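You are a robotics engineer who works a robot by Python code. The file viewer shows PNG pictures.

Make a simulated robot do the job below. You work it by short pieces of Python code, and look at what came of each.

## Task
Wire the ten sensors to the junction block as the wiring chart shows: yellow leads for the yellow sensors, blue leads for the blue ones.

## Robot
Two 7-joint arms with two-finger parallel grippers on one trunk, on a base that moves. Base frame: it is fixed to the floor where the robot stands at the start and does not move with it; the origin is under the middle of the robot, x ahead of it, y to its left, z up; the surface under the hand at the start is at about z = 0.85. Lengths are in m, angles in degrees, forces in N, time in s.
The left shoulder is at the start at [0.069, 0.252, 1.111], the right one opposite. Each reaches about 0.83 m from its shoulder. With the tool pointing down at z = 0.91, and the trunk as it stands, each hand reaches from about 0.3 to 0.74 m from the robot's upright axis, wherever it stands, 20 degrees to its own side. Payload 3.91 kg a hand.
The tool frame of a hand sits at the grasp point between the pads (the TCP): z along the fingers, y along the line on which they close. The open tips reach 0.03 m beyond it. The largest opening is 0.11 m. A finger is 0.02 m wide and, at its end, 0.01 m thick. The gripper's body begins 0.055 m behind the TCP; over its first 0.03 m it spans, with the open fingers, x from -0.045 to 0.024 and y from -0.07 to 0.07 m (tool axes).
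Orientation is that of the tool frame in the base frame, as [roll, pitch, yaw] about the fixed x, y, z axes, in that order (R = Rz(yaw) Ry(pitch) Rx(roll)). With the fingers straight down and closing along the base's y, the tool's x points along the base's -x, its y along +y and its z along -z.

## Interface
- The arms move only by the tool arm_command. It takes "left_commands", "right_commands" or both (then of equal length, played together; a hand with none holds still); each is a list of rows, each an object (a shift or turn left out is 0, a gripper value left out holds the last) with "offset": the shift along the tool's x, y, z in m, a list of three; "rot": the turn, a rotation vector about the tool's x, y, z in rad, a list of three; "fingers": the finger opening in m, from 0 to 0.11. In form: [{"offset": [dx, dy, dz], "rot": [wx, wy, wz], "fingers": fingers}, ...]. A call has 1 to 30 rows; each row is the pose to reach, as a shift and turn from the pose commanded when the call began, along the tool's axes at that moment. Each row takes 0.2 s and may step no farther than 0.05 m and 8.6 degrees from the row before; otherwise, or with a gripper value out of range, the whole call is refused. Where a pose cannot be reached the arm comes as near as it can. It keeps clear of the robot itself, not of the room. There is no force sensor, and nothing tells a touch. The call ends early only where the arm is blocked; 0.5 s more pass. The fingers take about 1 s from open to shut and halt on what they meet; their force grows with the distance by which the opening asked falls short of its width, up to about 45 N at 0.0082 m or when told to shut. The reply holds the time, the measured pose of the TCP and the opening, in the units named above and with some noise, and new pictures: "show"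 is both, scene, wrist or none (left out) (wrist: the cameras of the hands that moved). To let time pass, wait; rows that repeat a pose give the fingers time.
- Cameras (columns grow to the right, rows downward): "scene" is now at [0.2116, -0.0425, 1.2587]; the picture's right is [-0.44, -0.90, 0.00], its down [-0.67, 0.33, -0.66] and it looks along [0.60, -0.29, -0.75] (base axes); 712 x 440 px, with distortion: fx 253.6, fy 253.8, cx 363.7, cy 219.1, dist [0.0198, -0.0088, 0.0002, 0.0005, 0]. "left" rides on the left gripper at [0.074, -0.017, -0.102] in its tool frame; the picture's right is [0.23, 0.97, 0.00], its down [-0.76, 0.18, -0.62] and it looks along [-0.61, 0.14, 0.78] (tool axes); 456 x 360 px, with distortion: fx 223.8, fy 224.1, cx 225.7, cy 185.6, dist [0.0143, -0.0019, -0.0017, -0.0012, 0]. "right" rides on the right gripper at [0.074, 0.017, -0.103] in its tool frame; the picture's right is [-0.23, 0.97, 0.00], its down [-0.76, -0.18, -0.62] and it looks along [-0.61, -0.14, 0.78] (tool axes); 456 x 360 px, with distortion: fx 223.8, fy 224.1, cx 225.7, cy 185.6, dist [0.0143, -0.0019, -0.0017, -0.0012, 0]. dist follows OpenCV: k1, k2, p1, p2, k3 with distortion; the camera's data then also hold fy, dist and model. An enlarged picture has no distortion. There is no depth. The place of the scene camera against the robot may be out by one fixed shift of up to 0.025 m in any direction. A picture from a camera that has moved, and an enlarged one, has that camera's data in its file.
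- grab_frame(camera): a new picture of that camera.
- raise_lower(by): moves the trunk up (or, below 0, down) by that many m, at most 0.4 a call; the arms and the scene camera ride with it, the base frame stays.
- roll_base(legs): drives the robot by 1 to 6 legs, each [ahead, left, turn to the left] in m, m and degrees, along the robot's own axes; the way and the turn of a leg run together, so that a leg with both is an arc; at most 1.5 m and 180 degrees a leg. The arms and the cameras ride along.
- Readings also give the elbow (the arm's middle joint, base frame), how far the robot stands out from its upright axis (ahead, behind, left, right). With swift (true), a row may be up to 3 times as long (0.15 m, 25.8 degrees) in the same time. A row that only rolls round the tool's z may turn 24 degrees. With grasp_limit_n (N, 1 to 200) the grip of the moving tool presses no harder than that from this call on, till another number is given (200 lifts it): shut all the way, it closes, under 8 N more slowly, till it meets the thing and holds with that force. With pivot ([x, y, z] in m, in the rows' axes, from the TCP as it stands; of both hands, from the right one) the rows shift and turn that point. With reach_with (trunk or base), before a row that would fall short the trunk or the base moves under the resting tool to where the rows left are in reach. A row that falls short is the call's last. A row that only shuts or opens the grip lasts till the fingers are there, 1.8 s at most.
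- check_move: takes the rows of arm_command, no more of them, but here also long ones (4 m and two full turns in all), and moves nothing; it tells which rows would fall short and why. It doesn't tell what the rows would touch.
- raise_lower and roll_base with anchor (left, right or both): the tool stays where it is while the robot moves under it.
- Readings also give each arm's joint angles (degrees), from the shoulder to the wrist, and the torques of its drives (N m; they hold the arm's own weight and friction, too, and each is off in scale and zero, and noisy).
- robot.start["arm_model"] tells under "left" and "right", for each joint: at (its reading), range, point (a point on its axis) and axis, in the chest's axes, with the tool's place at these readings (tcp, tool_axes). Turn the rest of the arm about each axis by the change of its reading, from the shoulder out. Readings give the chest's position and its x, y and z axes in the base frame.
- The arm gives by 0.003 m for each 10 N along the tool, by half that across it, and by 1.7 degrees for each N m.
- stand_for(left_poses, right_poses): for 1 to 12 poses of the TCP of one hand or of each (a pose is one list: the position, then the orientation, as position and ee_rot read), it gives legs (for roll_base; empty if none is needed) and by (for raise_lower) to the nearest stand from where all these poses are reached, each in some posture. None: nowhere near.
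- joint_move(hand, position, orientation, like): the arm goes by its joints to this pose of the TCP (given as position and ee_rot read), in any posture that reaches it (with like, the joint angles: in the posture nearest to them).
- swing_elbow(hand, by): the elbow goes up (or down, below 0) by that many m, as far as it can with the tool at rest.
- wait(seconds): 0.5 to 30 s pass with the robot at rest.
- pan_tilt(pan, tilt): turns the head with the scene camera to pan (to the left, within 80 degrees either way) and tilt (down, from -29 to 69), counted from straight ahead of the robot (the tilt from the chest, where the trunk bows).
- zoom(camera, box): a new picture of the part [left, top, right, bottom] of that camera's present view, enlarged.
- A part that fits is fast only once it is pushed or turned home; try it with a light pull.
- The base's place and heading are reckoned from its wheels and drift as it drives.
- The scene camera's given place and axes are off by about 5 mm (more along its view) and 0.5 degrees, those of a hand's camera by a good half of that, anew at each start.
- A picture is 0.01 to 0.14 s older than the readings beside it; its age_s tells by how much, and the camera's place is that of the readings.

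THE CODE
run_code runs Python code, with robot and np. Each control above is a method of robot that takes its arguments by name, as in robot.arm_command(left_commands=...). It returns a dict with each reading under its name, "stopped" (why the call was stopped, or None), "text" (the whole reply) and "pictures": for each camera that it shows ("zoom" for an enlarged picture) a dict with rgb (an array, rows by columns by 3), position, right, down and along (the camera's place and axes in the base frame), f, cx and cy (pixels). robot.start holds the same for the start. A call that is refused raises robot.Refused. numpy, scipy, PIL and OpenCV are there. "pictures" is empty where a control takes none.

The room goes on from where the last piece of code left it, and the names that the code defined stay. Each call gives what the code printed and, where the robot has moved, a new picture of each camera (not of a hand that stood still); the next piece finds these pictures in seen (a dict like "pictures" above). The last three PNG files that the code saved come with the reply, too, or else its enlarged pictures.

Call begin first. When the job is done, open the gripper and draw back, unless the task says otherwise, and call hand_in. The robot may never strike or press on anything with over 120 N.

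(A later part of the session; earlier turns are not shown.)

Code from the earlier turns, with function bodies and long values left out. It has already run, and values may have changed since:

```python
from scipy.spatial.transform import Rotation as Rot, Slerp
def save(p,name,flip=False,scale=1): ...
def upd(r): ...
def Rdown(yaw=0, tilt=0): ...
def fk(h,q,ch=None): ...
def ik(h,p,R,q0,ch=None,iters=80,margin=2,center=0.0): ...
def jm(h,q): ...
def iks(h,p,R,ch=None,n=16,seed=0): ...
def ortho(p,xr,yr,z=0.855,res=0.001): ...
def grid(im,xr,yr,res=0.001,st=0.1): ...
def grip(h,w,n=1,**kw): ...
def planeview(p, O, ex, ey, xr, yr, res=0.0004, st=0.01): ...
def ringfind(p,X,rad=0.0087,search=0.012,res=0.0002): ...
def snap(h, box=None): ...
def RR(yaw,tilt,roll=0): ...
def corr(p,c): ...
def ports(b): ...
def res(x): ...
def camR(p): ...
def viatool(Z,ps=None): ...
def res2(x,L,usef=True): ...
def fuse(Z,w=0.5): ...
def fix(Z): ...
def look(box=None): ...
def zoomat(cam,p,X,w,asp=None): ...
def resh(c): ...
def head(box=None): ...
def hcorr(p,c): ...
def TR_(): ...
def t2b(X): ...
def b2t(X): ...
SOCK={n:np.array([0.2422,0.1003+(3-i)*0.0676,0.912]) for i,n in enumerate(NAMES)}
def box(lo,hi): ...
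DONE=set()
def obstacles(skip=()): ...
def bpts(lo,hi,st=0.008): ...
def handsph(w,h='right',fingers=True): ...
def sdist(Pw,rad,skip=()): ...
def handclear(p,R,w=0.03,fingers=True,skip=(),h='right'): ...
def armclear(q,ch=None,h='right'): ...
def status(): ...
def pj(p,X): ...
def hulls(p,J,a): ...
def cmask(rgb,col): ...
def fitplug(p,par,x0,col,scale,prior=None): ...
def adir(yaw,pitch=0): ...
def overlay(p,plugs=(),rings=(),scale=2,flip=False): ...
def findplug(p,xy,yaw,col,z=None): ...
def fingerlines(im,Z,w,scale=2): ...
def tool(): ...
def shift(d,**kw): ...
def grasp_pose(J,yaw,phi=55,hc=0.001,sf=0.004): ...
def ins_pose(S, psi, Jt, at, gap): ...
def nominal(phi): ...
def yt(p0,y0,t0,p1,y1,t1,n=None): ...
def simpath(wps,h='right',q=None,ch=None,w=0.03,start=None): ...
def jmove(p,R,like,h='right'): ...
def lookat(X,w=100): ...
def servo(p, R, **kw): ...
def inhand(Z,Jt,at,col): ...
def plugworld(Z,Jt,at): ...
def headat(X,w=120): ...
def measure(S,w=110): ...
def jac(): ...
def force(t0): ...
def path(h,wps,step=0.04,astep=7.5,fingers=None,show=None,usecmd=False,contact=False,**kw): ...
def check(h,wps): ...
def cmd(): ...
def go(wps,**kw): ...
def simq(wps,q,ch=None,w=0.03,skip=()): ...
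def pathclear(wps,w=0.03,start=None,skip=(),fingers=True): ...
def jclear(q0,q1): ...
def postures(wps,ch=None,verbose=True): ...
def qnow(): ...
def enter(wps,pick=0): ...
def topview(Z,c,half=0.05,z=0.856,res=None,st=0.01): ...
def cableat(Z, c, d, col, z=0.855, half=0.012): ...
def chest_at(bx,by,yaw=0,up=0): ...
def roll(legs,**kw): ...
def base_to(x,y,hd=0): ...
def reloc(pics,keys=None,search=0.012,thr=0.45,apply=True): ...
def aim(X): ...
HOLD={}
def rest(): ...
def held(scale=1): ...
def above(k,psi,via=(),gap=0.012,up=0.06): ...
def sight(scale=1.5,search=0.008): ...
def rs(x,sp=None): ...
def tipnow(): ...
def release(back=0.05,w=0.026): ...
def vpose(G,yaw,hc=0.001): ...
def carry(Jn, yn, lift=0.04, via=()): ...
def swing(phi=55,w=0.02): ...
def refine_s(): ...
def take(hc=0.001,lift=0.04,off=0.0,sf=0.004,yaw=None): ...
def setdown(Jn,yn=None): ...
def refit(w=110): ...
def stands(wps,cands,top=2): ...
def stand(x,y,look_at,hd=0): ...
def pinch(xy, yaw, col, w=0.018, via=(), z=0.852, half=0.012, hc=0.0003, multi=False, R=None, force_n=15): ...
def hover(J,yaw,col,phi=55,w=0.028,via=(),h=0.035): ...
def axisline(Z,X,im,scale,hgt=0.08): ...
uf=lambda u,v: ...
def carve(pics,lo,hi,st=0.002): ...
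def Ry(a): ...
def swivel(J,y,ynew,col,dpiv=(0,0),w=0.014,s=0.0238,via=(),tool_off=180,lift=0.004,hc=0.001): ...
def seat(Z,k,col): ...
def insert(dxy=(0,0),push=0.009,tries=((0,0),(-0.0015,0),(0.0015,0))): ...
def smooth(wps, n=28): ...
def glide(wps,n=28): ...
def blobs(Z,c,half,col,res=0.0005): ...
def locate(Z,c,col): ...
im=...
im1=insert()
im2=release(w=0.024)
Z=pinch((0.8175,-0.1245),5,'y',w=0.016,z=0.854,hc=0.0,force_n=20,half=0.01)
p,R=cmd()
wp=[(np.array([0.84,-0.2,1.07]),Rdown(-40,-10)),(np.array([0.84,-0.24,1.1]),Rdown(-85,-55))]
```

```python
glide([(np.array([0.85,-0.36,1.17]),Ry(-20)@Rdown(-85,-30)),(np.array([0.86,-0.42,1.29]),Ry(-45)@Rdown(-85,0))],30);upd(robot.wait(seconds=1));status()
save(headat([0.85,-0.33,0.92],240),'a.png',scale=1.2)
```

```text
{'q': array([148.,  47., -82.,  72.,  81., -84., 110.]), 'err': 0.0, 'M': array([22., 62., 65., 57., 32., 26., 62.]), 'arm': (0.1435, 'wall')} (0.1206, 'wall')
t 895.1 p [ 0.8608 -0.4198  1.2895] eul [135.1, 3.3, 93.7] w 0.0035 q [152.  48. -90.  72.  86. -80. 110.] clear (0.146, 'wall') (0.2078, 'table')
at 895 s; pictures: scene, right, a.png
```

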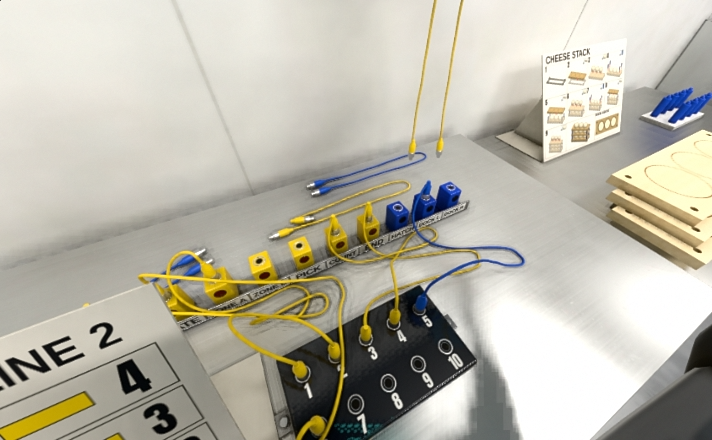

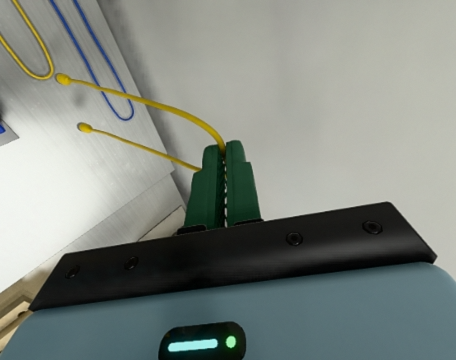

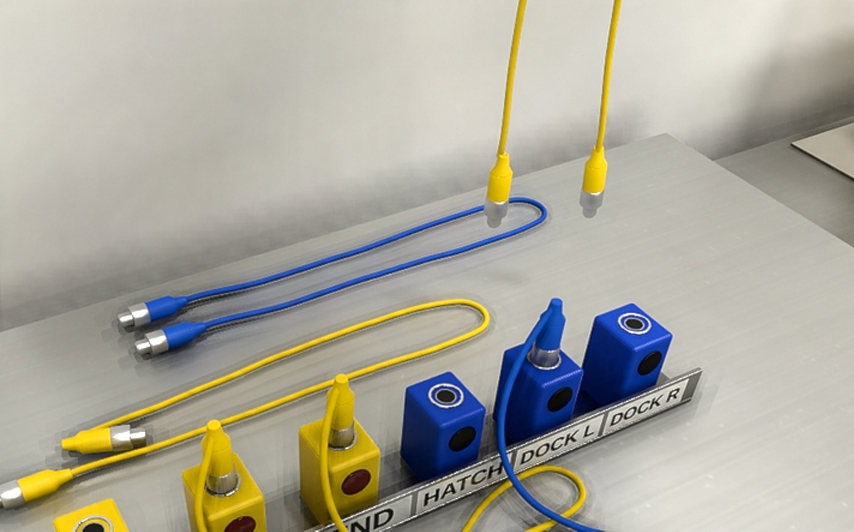

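```python
import inspect
status()
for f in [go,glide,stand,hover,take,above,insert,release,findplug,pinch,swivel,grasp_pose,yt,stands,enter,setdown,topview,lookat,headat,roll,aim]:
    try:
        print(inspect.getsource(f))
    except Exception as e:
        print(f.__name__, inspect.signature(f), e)
print(SOCK)
print(DONE)
```

```text
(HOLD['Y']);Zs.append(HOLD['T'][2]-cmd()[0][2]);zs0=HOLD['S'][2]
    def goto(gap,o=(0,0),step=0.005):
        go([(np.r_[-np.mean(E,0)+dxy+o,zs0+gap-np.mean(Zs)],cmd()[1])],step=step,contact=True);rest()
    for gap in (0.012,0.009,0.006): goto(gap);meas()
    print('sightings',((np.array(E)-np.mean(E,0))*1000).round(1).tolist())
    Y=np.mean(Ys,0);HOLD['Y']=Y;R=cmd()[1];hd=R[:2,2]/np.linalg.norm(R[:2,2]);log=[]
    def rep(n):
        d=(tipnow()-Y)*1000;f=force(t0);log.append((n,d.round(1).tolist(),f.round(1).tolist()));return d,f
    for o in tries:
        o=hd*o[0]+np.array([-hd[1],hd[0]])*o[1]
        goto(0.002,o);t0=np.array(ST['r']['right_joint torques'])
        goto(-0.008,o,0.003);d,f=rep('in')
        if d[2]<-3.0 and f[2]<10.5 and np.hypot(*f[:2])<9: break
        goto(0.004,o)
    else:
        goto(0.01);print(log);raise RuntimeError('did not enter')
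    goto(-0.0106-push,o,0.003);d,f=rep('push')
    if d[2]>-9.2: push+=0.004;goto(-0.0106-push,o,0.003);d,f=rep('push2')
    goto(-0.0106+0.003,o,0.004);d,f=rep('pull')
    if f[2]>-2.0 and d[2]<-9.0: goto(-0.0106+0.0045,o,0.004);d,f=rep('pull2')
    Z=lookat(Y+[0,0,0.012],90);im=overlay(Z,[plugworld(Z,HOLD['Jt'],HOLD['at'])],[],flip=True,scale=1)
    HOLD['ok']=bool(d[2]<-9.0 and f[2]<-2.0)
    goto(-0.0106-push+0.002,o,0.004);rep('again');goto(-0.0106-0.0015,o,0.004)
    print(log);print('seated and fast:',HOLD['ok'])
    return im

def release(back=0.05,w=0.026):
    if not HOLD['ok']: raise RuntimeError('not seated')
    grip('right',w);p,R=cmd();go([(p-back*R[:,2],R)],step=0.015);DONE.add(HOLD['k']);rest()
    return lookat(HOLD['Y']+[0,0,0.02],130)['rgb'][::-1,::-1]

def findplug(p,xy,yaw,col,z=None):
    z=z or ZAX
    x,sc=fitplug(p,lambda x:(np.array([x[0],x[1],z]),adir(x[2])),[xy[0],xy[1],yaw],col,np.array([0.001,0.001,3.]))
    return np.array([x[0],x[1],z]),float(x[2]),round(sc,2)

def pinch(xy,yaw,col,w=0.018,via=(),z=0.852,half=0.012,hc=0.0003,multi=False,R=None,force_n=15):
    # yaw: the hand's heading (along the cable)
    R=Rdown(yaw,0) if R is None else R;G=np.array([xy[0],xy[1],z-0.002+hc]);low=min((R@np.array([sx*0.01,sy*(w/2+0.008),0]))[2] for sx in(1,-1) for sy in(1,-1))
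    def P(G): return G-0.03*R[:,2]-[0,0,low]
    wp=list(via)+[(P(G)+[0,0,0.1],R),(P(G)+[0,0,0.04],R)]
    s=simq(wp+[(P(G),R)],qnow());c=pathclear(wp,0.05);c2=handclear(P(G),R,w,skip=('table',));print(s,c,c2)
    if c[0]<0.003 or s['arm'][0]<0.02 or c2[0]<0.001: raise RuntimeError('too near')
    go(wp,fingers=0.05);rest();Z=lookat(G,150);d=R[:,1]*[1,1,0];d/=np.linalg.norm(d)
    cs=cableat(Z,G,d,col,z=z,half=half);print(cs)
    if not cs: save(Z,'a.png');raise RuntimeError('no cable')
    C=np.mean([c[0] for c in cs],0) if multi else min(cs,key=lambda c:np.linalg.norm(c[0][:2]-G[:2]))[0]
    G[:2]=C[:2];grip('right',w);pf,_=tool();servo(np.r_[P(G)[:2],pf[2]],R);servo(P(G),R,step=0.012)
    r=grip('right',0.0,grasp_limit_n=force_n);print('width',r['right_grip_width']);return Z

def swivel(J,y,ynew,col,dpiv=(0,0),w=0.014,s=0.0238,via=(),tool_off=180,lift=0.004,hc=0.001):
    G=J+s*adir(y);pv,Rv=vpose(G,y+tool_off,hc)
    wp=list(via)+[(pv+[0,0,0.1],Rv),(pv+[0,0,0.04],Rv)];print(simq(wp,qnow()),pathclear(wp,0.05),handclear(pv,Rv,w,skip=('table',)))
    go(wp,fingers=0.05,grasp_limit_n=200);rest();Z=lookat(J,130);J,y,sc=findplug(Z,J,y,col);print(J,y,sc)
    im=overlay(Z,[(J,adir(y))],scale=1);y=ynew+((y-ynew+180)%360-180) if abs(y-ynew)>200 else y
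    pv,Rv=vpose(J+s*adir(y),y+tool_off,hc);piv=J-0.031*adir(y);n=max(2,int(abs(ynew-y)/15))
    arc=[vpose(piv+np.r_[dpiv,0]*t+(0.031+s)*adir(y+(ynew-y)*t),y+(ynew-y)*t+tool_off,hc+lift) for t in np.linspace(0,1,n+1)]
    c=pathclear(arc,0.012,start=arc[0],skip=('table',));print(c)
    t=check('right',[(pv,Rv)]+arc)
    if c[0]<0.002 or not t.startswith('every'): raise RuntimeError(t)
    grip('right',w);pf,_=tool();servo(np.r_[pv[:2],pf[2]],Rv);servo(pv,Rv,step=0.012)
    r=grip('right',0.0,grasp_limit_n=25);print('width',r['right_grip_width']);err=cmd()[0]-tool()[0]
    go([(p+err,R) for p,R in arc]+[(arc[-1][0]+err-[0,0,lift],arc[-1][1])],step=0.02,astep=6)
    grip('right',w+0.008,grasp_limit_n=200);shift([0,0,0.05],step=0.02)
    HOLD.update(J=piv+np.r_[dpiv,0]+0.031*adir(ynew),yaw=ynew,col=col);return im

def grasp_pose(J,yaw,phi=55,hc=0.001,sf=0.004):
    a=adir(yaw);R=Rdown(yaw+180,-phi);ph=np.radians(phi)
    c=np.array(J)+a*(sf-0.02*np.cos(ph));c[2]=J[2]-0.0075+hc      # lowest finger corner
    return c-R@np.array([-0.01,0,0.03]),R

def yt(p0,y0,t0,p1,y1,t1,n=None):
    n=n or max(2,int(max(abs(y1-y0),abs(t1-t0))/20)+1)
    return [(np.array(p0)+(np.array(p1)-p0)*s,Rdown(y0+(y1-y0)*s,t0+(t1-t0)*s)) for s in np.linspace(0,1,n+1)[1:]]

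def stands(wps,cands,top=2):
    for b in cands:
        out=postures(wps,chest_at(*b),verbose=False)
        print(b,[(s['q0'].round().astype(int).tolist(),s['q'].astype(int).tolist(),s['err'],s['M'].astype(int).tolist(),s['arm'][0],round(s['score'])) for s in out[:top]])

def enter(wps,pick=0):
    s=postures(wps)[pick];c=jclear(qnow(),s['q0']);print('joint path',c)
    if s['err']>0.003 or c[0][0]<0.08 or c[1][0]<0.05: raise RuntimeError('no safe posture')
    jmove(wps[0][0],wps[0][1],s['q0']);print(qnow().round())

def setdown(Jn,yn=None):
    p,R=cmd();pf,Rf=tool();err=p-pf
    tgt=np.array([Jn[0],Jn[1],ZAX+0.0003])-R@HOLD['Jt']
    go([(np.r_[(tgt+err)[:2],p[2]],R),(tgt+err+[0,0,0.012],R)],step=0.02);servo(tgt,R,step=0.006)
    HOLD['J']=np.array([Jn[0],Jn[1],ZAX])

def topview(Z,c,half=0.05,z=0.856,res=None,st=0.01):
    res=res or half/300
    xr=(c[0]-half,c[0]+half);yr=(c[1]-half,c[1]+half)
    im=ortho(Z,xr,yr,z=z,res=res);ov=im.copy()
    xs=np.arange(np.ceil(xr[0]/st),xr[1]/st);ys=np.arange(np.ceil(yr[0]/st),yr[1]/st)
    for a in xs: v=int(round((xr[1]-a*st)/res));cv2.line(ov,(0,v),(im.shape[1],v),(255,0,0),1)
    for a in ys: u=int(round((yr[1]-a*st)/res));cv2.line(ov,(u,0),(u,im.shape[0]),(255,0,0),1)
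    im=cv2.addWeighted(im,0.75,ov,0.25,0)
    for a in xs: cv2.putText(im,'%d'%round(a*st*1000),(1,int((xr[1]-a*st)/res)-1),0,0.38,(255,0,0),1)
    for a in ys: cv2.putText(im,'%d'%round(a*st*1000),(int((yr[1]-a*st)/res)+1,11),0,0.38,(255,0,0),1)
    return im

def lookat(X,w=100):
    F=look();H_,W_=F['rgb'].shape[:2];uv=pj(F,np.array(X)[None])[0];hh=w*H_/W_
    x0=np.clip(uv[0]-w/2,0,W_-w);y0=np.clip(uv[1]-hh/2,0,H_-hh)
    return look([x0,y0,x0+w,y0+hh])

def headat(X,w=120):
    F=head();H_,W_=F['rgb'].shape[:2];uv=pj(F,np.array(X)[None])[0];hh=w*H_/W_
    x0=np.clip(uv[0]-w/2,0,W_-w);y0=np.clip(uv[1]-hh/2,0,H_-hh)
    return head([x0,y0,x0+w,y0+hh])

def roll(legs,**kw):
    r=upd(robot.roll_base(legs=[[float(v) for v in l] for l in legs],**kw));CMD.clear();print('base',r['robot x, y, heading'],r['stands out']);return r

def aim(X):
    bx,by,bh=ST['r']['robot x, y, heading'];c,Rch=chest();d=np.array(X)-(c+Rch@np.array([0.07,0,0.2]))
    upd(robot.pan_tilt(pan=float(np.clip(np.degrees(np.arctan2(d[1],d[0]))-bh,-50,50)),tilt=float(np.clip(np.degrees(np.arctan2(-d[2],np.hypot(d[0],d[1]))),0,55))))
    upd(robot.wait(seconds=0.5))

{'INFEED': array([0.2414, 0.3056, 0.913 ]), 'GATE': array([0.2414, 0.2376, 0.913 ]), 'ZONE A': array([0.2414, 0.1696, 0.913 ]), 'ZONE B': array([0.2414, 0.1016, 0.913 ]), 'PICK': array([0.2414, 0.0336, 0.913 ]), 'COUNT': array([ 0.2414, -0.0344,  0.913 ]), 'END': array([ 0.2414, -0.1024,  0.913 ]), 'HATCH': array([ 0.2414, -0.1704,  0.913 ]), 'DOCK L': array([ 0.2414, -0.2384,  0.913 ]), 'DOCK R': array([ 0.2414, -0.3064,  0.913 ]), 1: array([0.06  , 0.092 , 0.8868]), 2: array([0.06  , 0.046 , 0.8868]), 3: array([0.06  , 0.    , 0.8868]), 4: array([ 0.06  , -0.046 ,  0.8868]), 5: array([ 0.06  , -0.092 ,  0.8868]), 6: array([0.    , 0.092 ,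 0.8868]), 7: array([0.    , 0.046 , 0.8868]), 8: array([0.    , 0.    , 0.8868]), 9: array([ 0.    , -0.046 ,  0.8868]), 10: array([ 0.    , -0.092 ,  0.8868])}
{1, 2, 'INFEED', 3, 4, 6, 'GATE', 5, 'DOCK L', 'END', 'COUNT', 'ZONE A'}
at 895 s; pictures: none, as the robot has not moved
```

```python
status()
F=head();save(F,'a.png')
```

```text
t 895.1 p [ 0.8608 -0.4198  1.2895] eul [135.1, 3.3, 93.7] w 0.0035 q [152.  48. -90.  72.  86. -80. 110.] clear (0.146, 'wall') (0.2078, 'table')
at 898 s; pictures: a.png
```

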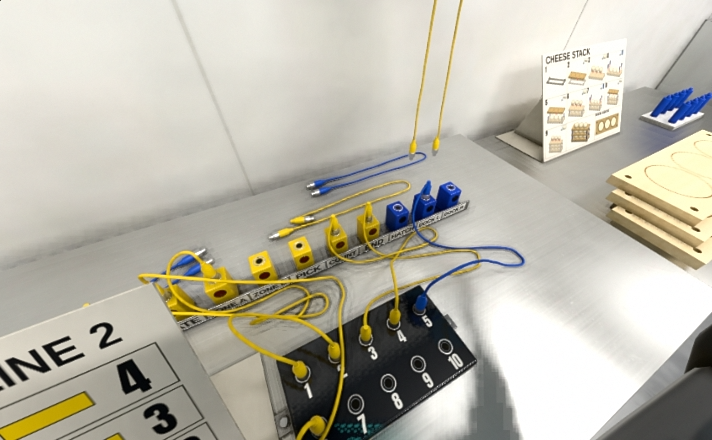

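```python
base_to(0.21,-0.17,0);aim([0.62,-0.45,0.87]);status()
F=head();save(F,'a.png');save(topview(F,(0.66,-0.42),0.34,z=0.853,st=0.05),'b.png')
```

```text
base [0.2125, -0.1668, 0.5] [0.678, 0.296, 0.545, 0.541]
t 905.5 p [ 0.8629 -0.5407  1.2898] eul [135.1, 3.4, 93.7] w 0.0035 q [152.  47. -90.  72.  86. -80. 110.] clear (0.1552, 'wall') (0.2104, 'table')
at 906 s; pictures: scene, right, left, a.png, b.png
```

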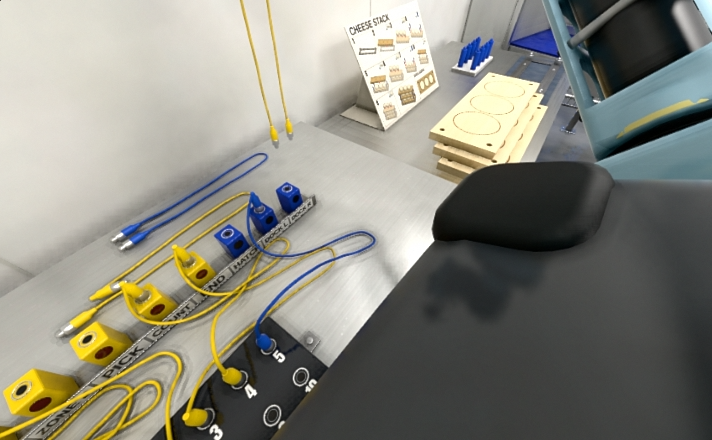

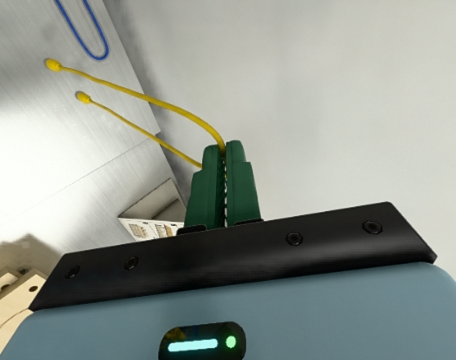

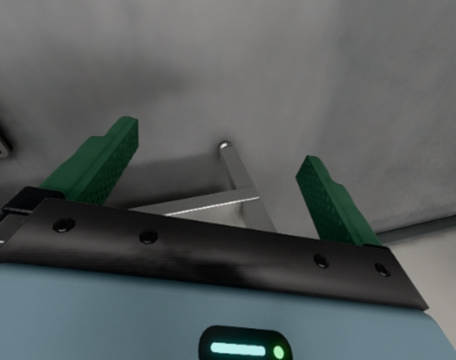

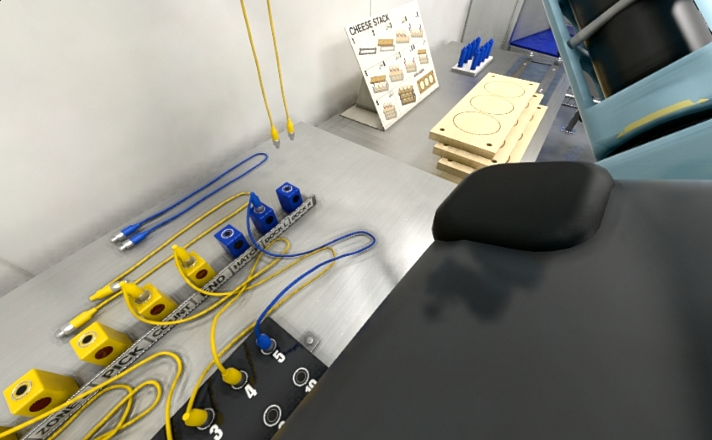

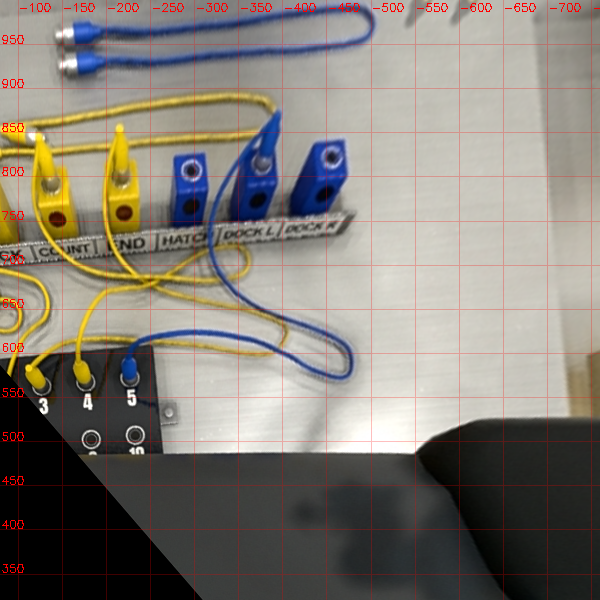

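```python
R1=Ry(-45)@Rdown(-85,0);R2=Ry(-30)@Rdown(-85,0)
glide([([0.84,-0.59,1.28],R1),([0.82,-0.59,1.22],R1),([0.76,-0.585,1.17],R2)]);rest();status()
stand(0.02,-0.17,[0.6,-0.4,0.87]);status()
F=head();save(F,'a.png')
```

```text
{'q': array([141.,  67., -82.,  97.,  87., -92., 115.]), 'err': 0.0, 'M': array([19., 74., 60., 47., 77., 23., 57.]), 'arm': (0.1937, 'cheese')} (0.1637, 'wall')
t 915.5 p [ 0.7582 -0.5844  1.1692] eul [149.9, 2.4, 94.4] w 0.0035 q [147.  68. -90.  97.  89. -89. 115.] clear (0.224, 'sign') (0.2074, 'cheese')
base [0.016, -0.1697, 0.9] [0.57, 0.296, 0.545, 0.614]
reloc ['ZONE B', 'PICK', 'HATCH', 'DOCK R', 8, 9, 10] shift [-0.9  0.1] turn 0.1 rms 0.3
t 919.3 p [ 0.5659 -0.5869  1.17  ] eul [149.9, 2.4, 94.4] w 0.0035 q [147.  68. -90.  97.  89. -89. 115.] clear (0.2617, 'cheese') (0.2892, 'cheese')
at 920 s; pictures: scene, right, left, a.png
```

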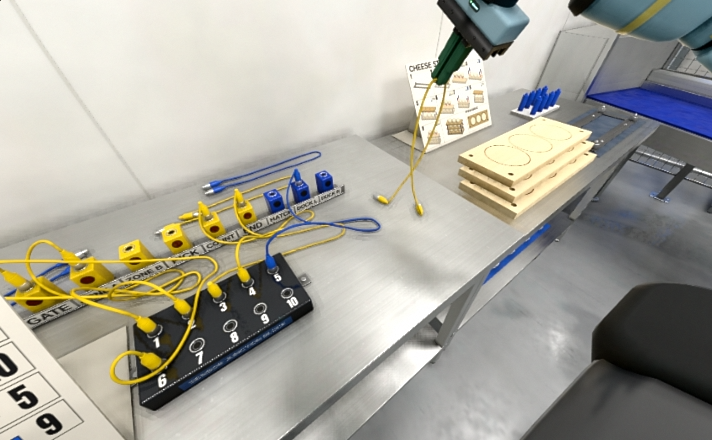

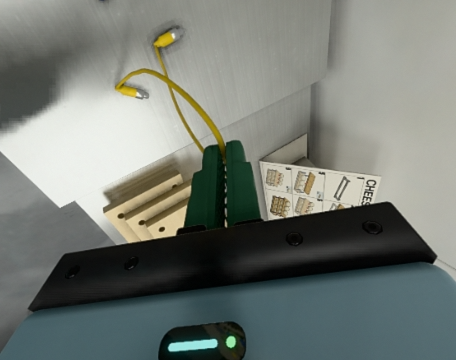

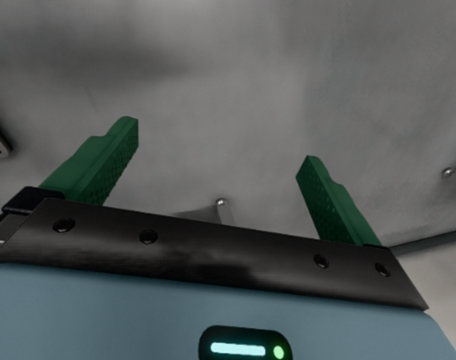

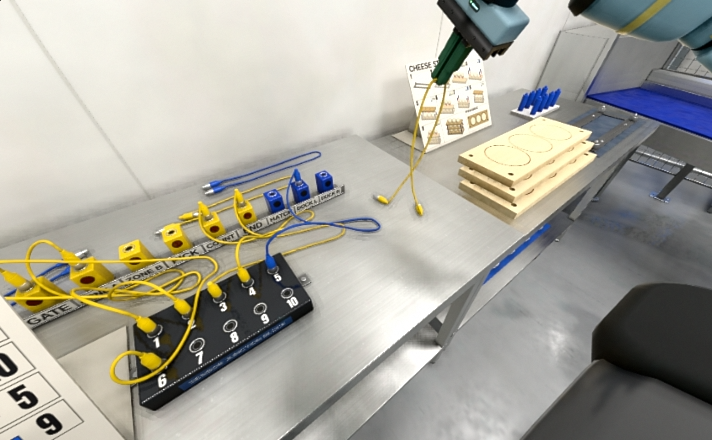

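```python
Rd=Rdown(-105,0)
glide([([0.48,-0.51,1.11],Ry(-15)@Rdown(-95,0)),([0.41,-0.45,0.98],Rd),([0.385,-0.42,0.886],Rd)]);rest();status()
grip('right',0.02,grasp_limit_n=200);shift([0,0,0.06],step=0.02);
go([([0.42,-0.42,1.08],Rd)]);rest()
aim([0.55,-0.5,0.86])
F=head();save(F,'a.png');save(topview(F,(0.53,-0.5),0.22,z=0.856,st=0.02),'b.png')
```

```text
{'q': array([ 156.,   51., -145.,  132.,   97.,  -57.,  170.]), 'err': 0.0211, 'M': array([ 8., 74.,  2., 11., 64., 16.,  2.]), 'arm': (0.209, 'table')} (0.006, 'table')
t 928.0 p [ 0.3833 -0.4206  0.8851] eul [-179.8, 0.0, 75.0] w 0.0035 q [  70.   54.  -45.  135.   73. -110.  173.] clear (0.0051, 'table') (0.1117, 'table')
Traceback (most recent call last):
  File "code137", line 3, in <module>
    grip('right',0.02,grasp_limit_n=200);shift([0,0,0.06],step=0.02);
                                         ~~~~~^^^^^^^^^^^^^^^^^^^^^^
  File "code26", line 4, in shift
    p,R=cmd();return go([(p+np.array(d,float),R)],**kw)
                     ~~^^^^^^^^^^^^^^^^^^^^^^^^^^^^^^^^
  File "code38", line 13, in go
    if not t.startswith('every row'): raise RuntimeError(t)
                                      ^^^^^^^^^^^^^^^^^^^^^
RuntimeError: right hand would fall short: row 1 (row 1: joint 6, 7 at its end (1 is at the shoulder); short by 0.041 m and 0.0 degrees; another posture of the arm reaches the last pose; with reach_with the robot looks for a place from which the rows are in reach)
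at 929 s; pictures: scene, right
```

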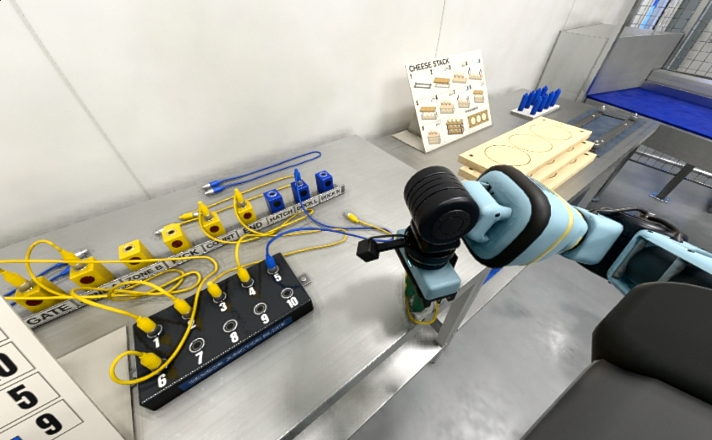

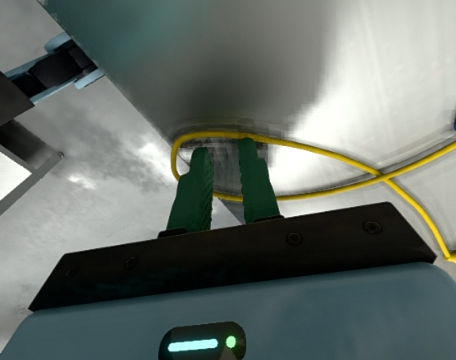

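```python
wp=[([0.39,-0.42,0.92],Ry(-6)@Rdown(-100,0)),([0.41,-0.43,0.98],Ry(-15)@Rdown(-90,0)),([0.46,-0.44,1.1],Ry(-25)@Rdown(-80,0))]
print(check('right',wp),pathclear(wp,0.02))
go(wp);rest();status()
aim([0.55,-0.5,0.86])
F=head();save(F,'a.png');save(topview(F,(0.53,-0.5),0.22,z=0.856,st=0.02),'b.png')
```

```text
every row is in reach (0.0219, 'table')
t 932.6 p [ 0.4587 -0.4388  1.1014] eul [155.6, 4.2, 99.1] w 0.0196 q [ 117.   60.  -58.  129.   86. -105.  145.] clear (0.2153, 'table') (0.215, 'cheese')
at 934 s; pictures: scene, right, a.png, b.png
```

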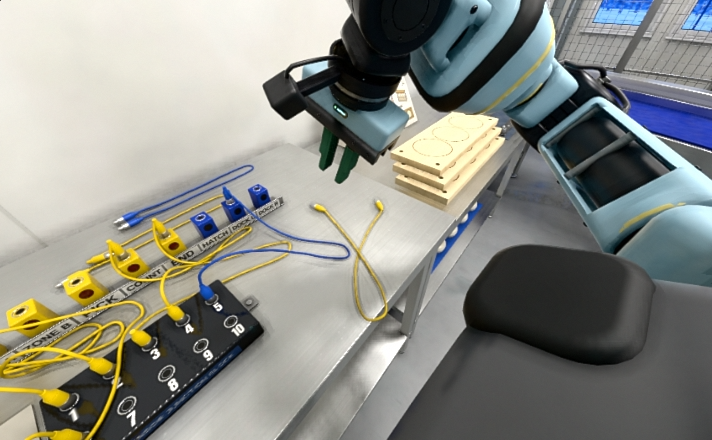

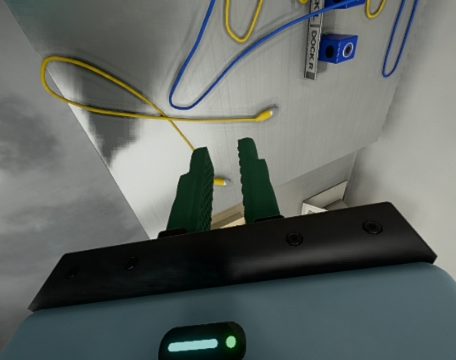

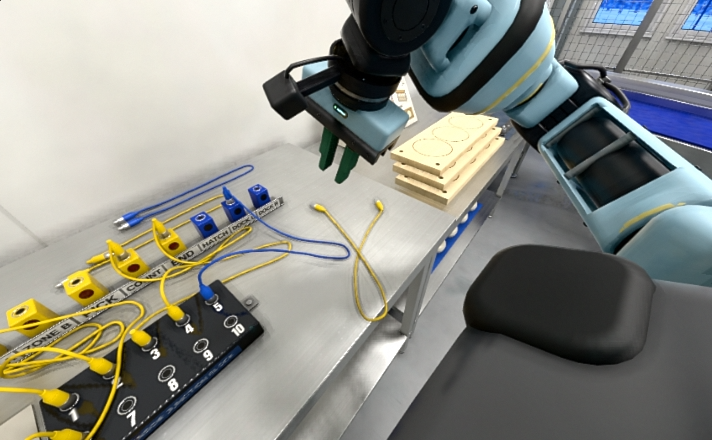

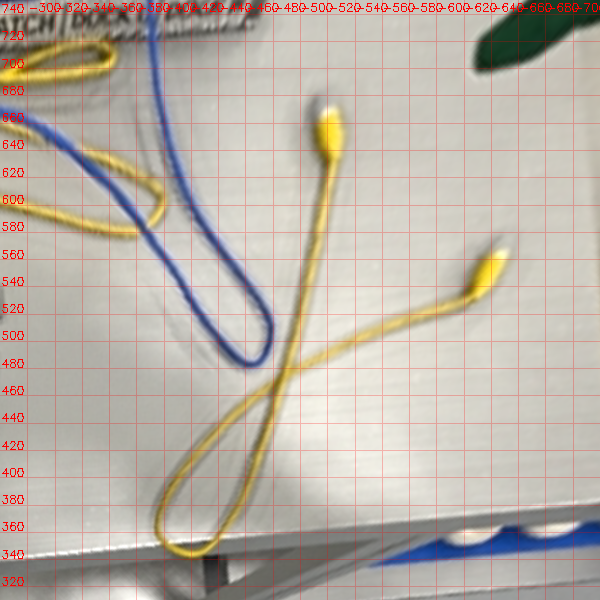

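```python
Z=lookat([0.655,-0.5,0.857],110);JA,yA,sA=findplug(Z,[0.66,-0.505],3,'y');print(JA,yA,sA)
a=overlay(Z,[(JA,adir(yA))],scale=1)
Zb=headat([0.55,-0.55,0.857],130);JB,yB,sB=findplug(Zb,[0.555,-0.622],-40,'y');print(JB,yB,sB)
save(a,'a.png');save(overlay(Zb,[(JB,adir(yB))],scale=1),'b.png')
save(headat(t2b([0.03,0.04,0.89]),150),'c.png')
pg,Rg=grasp_pose(JA,yA,50)
stands([(pg+[0,0,0.09],Rg),(pg,Rg)],[(0.016,-0.17),(0.0,-0.25),(0.05,-0.3)])
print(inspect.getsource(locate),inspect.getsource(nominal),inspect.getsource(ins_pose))
```

```text
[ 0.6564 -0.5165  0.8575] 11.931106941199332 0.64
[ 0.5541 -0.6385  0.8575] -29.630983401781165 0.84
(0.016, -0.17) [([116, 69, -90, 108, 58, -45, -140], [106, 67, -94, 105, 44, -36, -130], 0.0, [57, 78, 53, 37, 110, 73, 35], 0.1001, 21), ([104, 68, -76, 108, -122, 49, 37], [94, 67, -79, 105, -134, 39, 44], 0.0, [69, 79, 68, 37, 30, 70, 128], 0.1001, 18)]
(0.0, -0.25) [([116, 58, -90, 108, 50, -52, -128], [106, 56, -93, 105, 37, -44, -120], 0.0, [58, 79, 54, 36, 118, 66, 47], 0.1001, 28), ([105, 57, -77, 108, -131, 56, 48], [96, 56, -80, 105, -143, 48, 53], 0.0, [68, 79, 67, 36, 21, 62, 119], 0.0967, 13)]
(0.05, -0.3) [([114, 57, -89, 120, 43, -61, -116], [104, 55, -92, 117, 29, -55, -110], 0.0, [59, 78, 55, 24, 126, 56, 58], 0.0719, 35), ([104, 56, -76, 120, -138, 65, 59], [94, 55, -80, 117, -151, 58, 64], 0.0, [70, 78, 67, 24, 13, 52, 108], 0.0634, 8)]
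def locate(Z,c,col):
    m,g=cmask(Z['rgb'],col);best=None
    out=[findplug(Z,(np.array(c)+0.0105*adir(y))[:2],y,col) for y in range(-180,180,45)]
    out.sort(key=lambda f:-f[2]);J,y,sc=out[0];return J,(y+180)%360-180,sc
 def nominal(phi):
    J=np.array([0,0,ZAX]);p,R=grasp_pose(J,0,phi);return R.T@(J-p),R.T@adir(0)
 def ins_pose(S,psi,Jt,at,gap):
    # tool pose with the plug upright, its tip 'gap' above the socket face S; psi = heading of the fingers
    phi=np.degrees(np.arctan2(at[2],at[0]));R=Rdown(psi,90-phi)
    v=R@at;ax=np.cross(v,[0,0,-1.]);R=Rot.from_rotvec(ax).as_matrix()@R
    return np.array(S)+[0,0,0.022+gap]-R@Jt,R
at 934 s; pictures: a.png, b.png, c.png
```

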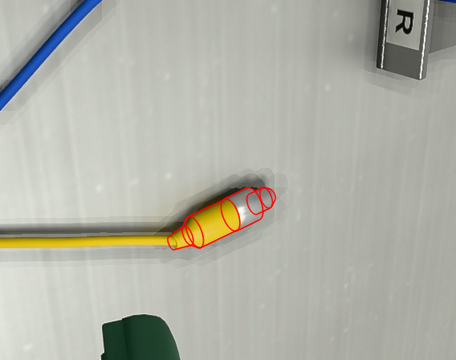

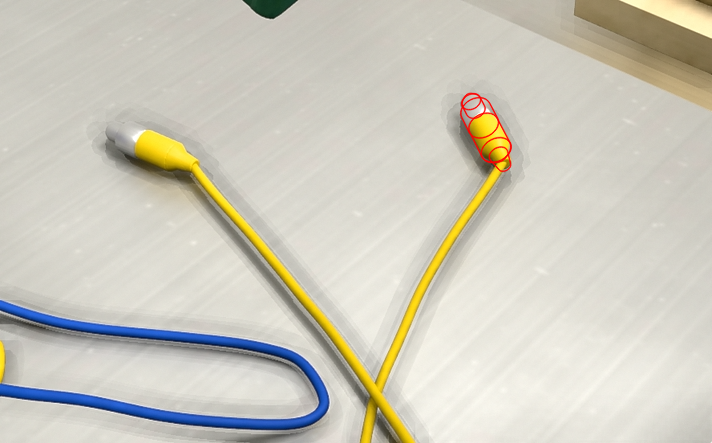

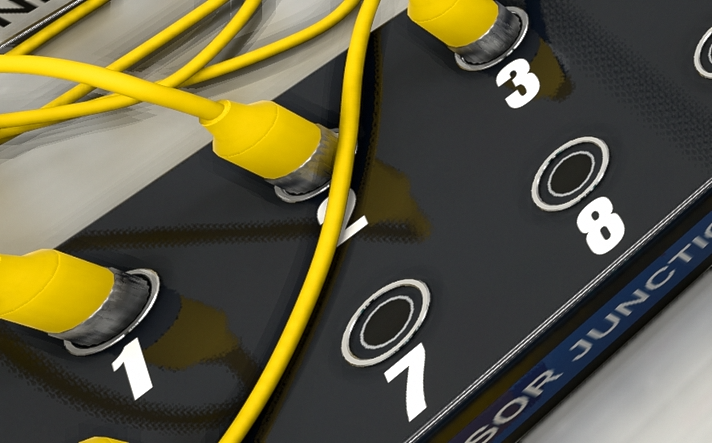

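```python
pg,Rg=grasp_pose(JA,yA,50);p0,R0=cmd()
def rollpath(p0,R0,p1,R1,sign,n=10):
    # swing the tool's z from R0 to R1 while rolling about it in the given sense
    z0,z1=R0[:,2],R1[:,2];ax=np.cross(z0,z1);an=np.arctan2(np.linalg.norm(ax),z0@z1);ax=ax/(np.linalg.norm(ax)+1e-12)
    Rm=Rot.from_rotvec(ax*an).as_matrix()@R0;D=Rm.T@R1;ro=np.arctan2(D[1,0],D[0,0])
    if sign and np.sign(ro)!=sign: ro+=sign*2*np.pi
    return [(np.array(p0)+(np.array(p1)-p0)*s,Rot.from_rotvec(ax*an*s).as_matrix()@R0@Rot.from_rotvec([0,0,ro*s]).as_matrix()) for s in np.linspace(0,1,n+1)[1:]]
via=rollpath(p0,R0,pg+[-0.03,0.02,0.2],Rg,-1)
print(simq(via,qnow()),pathclear(via,0.02),check('right',via))
im=hover(JA,yA,'y',phi=50,w=0.026,via=via);save(im,'a.png');status()
```

```text
{'q': array([ 121.,   71.,  -81.,  115.,   67.,  -60., -141.]), 'err': 0.0, 'M': array([45., 76., 66., 15., 78., 12., 31.]), 'arm': (0.2213, 'cheese')} (0.1892, 'DOCK R') right hand would fall short: row 7, 8, 9, 10 (row 7: joint 6, 7 at its end (1 is at the shoulder); short by 0.004 m and 114.0 degrees; another posture of the arm reaches the last pose; with reach_with the robot looks for a place from which the rows are in reach)
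{'q': array([ 101.,   67.,  -91.,  104.,   42.,  -35., -130.]), 'err': 0.0, 'M': array([45., 76., 56., 15., 78., 12., 31.]), 'arm': (0.1001, 'table')} (0.036, 'table') (0.0793, 'label')
Traceback (most recent call last):
  File "code140", line 10, in <module>
    im=hover(JA,yA,'y',phi=50,w=0.026,via=via);save(im,'a.png');status()
  File "code78", line 8, in hover
    if not t.startswith('every'): raise RuntimeError(t)
                                  ^^^^^^^^^^^^^^^^^^^^^
RuntimeError: right hand would fall short: row 7, 8, 9, 10 (row 7: joint 6, 7 at its end (1 is at the shoulder); short by 0.004 m and 114.0 degrees; another posture of the arm reaches the last pose; with reach_with the robot looks for a place from which the rows are in reach)
at 934 s; pictures: scene
```

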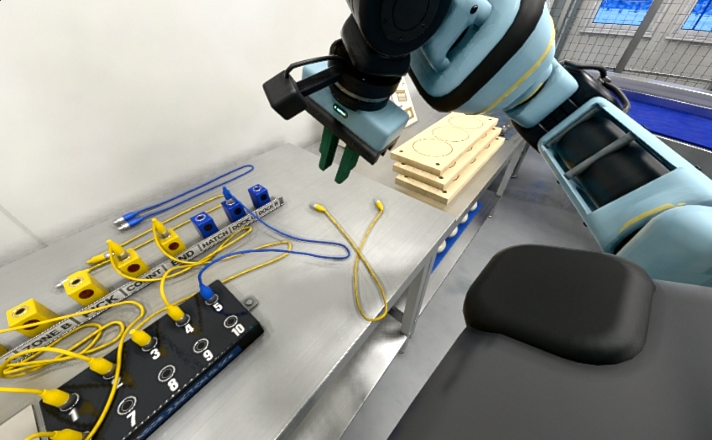

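```python
go(via[:5]);status()
im=hover(JA,yA,'y',phi=50,w=0.026,via=via[5:]);save(im,'a.png');status()
```

```text
t 938.7 p [ 0.5289 -0.4709  1.0902] eul [-150.5, 23.6, -117.5] w 0.0196 q [114.  67. -63. 124.  74. -86.  -1.] clear (0.2033, 'table') (0.2251, 'cheese')
{'q': array([  98.,   67.,  -86.,  104.,   43.,  -36., -132.]), 'err': 0.0, 'M': array([54., 76., 61., 21., 91., 31., 30.]), 'arm': (0.1001, 'table')} (0.036, 'table') (0.0793, 'label')
plug [ 0.6563 -0.5183  0.8575] 12.5 0.57 w 0.0256
t 945.1 p [ 0.6293 -0.5214  0.9124] eul [179.8, -49.9, 12.0] w 0.0256 q [  97.   68.  -79.  107.   48.  -42. -137.] clear (0.0354, 'table') (0.1344, 'table')
at 945 s; pictures: scene, right, a.png
```

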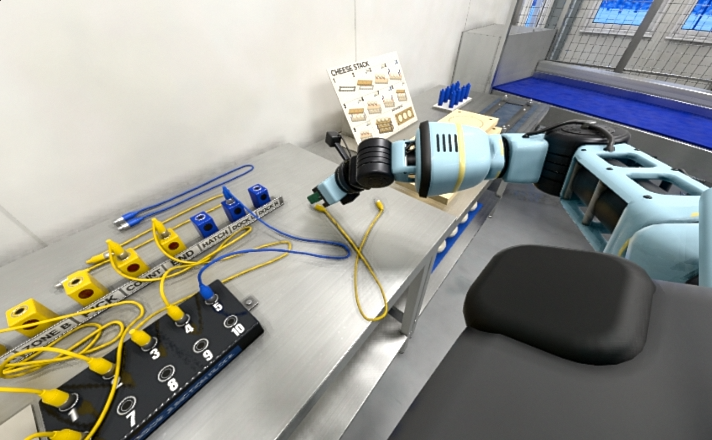

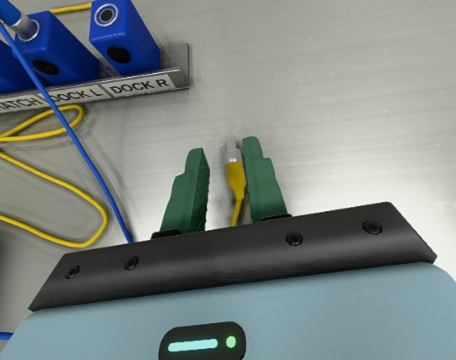

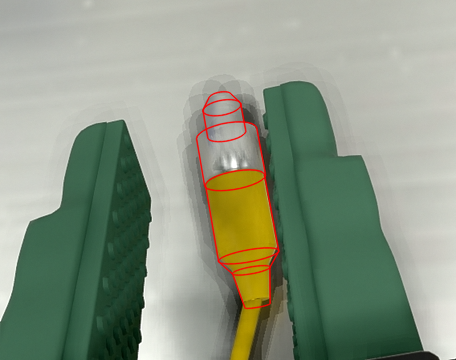

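```python
im=take();save(im,'a.png');status()
S7=t2b(SOCK[7]);print(S7)
for psi in (0,15,30):
    pi,Ri=ins_pose(S7,psi,HOLD['Jt'],HOLD['at'],-0.0106)
    print(psi,pi,handclear(pi,Ri,0.024,skip=(7,'block')))
    stands([(pi+[0,0,0.09],Ri),(pi,Ri)],[(-0.04,-0.1),(-0.04,-0.17),(-0.07,-0.1)],top=1)
```

```text
pre-grip [ 0.1  0.2 33.1] [ 0.643 -0.005  0.766] 0.57 dz 0.7
width 0.013
ds 0.1 finger corner at s 3.9
t 948.2 p [ 0.6319 -0.5228  0.9181] eul [179.7, -49.9, 13.0] w 0.013 q [ 100.   69.  -82.  106.   51.  -41. -139.] clear (0.0411, 'table') (0.1397, 'cheese')
[ 0.4837 -0.0959  0.8868]
0 [ 0.4625 -0.0959  0.9237] (0.0115, 'plug6')
(-0.04, -0.1) [([130, 14, -93, 113, 61, -92, 99], [123, 13, -102, 113, 50, -87, 104], 0.0, [42, 36, 45, 31, 107, 25, 68], 0.1304, 35)]
(-0.04, -0.17) [([130, 2, -93, 101, 61, -92, 99], [123, 1, -101, 101, 53, -87, 105], 0.0, [42, 24, 46, 42, 105, 25, 67], 0.1304, 34)]
(-0.07, -0.1) [([127, 14, -91, 107, 58, -91, 93], [120, 13, -99, 107, 49, -86, 98], 0.0, [45, 36, 48, 36, 109, 26, 74], 0.1304, 36)]
15 [ 0.4632 -0.1014  0.9237] (0.0163, 'plug6')
(-0.04, -0.1) [([124, 21, -87, 117, 57, -86, 82], [116, 21, -95, 117, 45, -81, 86], 0.0, [49, 44, 52, 27, 111, 30, 86], 0.1489, 40)]
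(-0.04, -0.17) [([125, 8, -88, 107, 57, -87, 84], [117, 8, -96, 107, 47, -82, 89], 0.0, [48, 31, 51, 37, 110, 30, 83], 0.1489, 40)]
(-0.07, -0.1) [([122, 20, -85, 111, 56, -85, 76], [114, 20, -93, 111, 45, -79, 81], 0.0, [51, 43, 54, 32, 112, 32, 91], 0.1489, 40)]
30 [ 0.4654 -0.1065  0.9237] (0.0166, 'plug6')
(-0.04, -0.1) [([119, 26, -82, 118, 59, -78, 63], [110, 27, -89, 118, 46, -73, 66], 0.0, [54, 50, 58, 25, 110, 38, 106], 0.1474, 40)]
(-0.04, -0.17) [([120, 14, -83, 109, 57, -80, 67], [112, 14, -91, 109, 46, -74, 70], 0.0, [53, 37, 56, 34, 111, 37, 102], 0.149, 40)]
(-0.07, -0.1) [([118, 26, -81, 112, 59, -76, 58], [109, 26, -87, 112, 47, -70, 61], 0.0, [55, 49, 60, 31, 109, 41, 111], 0.1483, 40)]
at 948 s; pictures: scene, right, a.png
```

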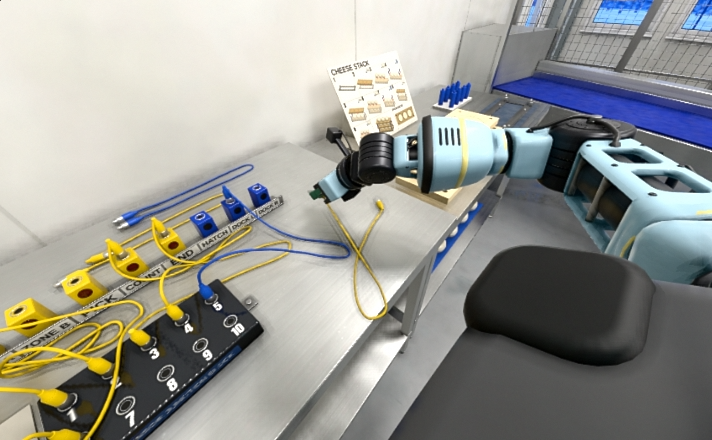

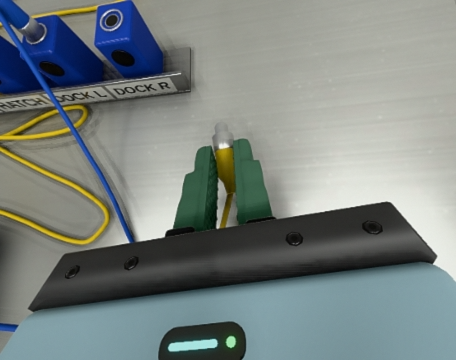

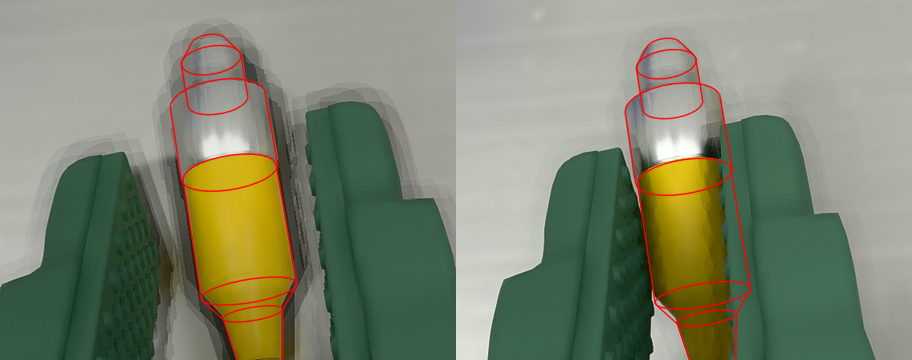

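```python
p0,R0=cmd()
go([([0.61,-0.5,1.02],R0)])
wp=yt([0.61,-0.5,1.02],192,-50,[0.55,-0.45,1.06],105,-5)
print(simq(wp,qnow()),pathclear(wp,0.014));go(wp)
wp=yt([0.55,-0.45,1.06],105,-5,[0.5,-0.36,1.07],20,40)
print(simq(wp,qnow()),pathclear(wp,0.014));go(wp);status()
stand(-0.04,-0.12,[0.5,-0.2,0.88]);status()
im=above(7,20,via=[([0.45,-0.2,1.06],Rdown(20,40))]);save(im,'a.png')
```

```text
{'q': array([ 132.,   47.,  -88.,   95.,   97., -104.,  -56.]), 'err': 0.0, 'M': array([38., 70., 59., 28., 67.,  9., 39.]), 'arm': (0.1985, 'cheese')} (0.1444, 'table')
{'q': array([129.,  58., -84., 133.,  72., -75.,  58.]), 'err': 0.0, 'M': array([ 39.,  71.,  61.,  11.,  59.,  12., 114.]), 'arm': (0.2343, 'cheese')} (0.1591, 'plug5')
t 956.2 p [ 0.499  -0.3604  1.069 ] eul [179.8, 40.1, -159.9] w 0.013 q [127.  59. -81. 132.  72. -76.  57.] clear (0.1592, 'plug5') (0.2284, 'cheese')
base [-0.0421, -0.1213, 0.8] [0.511, 0.296, 0.545, 0.586]
reloc ['ZONE B', 'PICK', 'HATCH', 'DOCK R', 7, 8, 9, 10] shift [ 0.1 -0.1] turn -0.03 rms 0.42
t 959.6 p [ 0.4445 -0.3101  1.0709] eul [-179.9, 40.0, -160.1] w 0.013 q [127.  58. -81. 133.  72. -77.  58.] clear (0.1587, 'block') (0.2694, 'table')
{'q': array([114.,  19., -97., 115.,  43., -77.,  84.]), 'err': 0.0, 'M': array([43., 42., 50., 13., 95., 33., 88.]), 'arm': (0.1497, 'plug6')} (0.0211, 'plug6') (0.0163, 'plug6')
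t 963.5 p [ 0.4641 -0.1036  0.9478] eul [-180.0, 40.1, -160.1] w 0.013 q [116.  20. -94. 116.  47. -79.  82.] clear (0.0221, 'plug6') (0.1663, 'chart')
ring [ 1.1 -0.6  0. ] 0.68 tip-ring mm [-1.4  0.  13.3] tilt [ 0.1 -0. ]
at 964 s; pictures: scene, right, left, a.png
```

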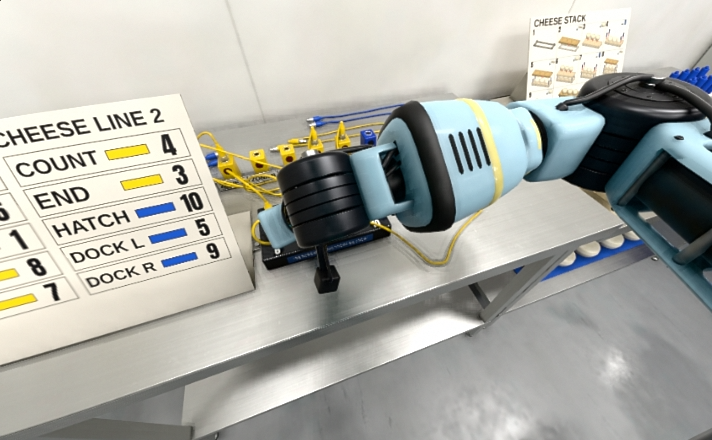

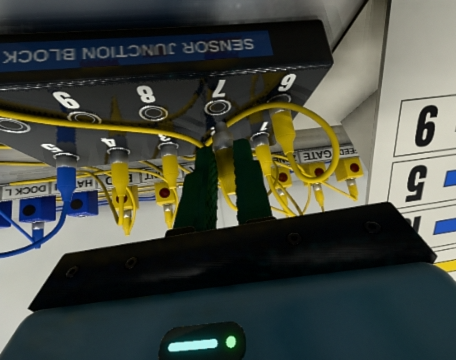

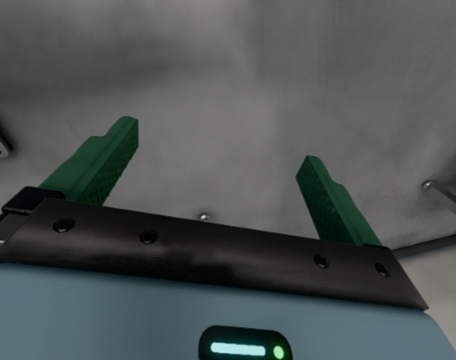

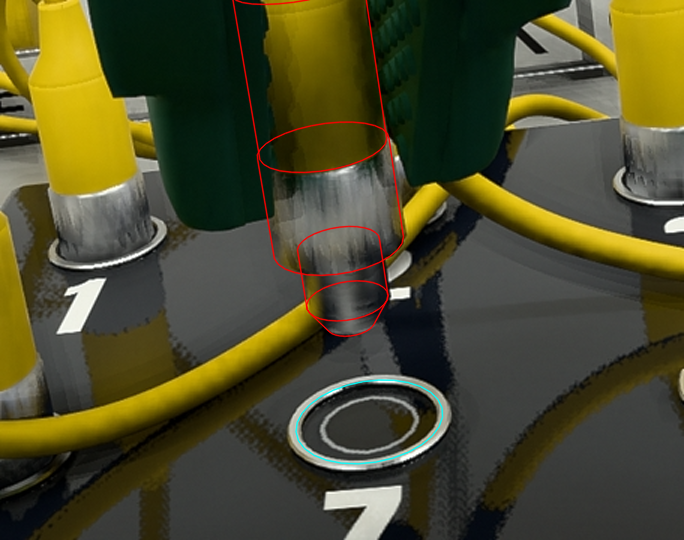

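```python
im=insert();save(im,'a.png')
if HOLD['ok']:
    im=release(w=0.024);save(np.ascontiguousarray(im),'b.png');shift([0,0,0.08],step=0.02);status()
```

```text
sightings [[-0.4, 0.1], [-0.4, -0.1], [0.4, -0.0], [0.4, -0.0]]
[('in', [0.0, -0.3, -5.1], [0.3, -0.1, 6.5]), ('push', [0.5, 0.6, -10.9], [1.0, 0.9, 17.9]), ('pull', [0.4, 0.0, -10.2], [-0.9, -0.5, -8.5]), ('again', [0.3, 0.9, -11.1], [-1.1, -1.6, 9.7])]
seated and fast: True
t 978.3 p [ 0.4339 -0.1146  1.0406] eul [180.0, 40.2, -160.1] w 0.0245 q [125.  21. -85. 122.  60. -87.  82.] clear (0.0882, 'plug7') (0.2358, 'chart')
at 978 s; pictures: scene, right, a.png, b.png
```

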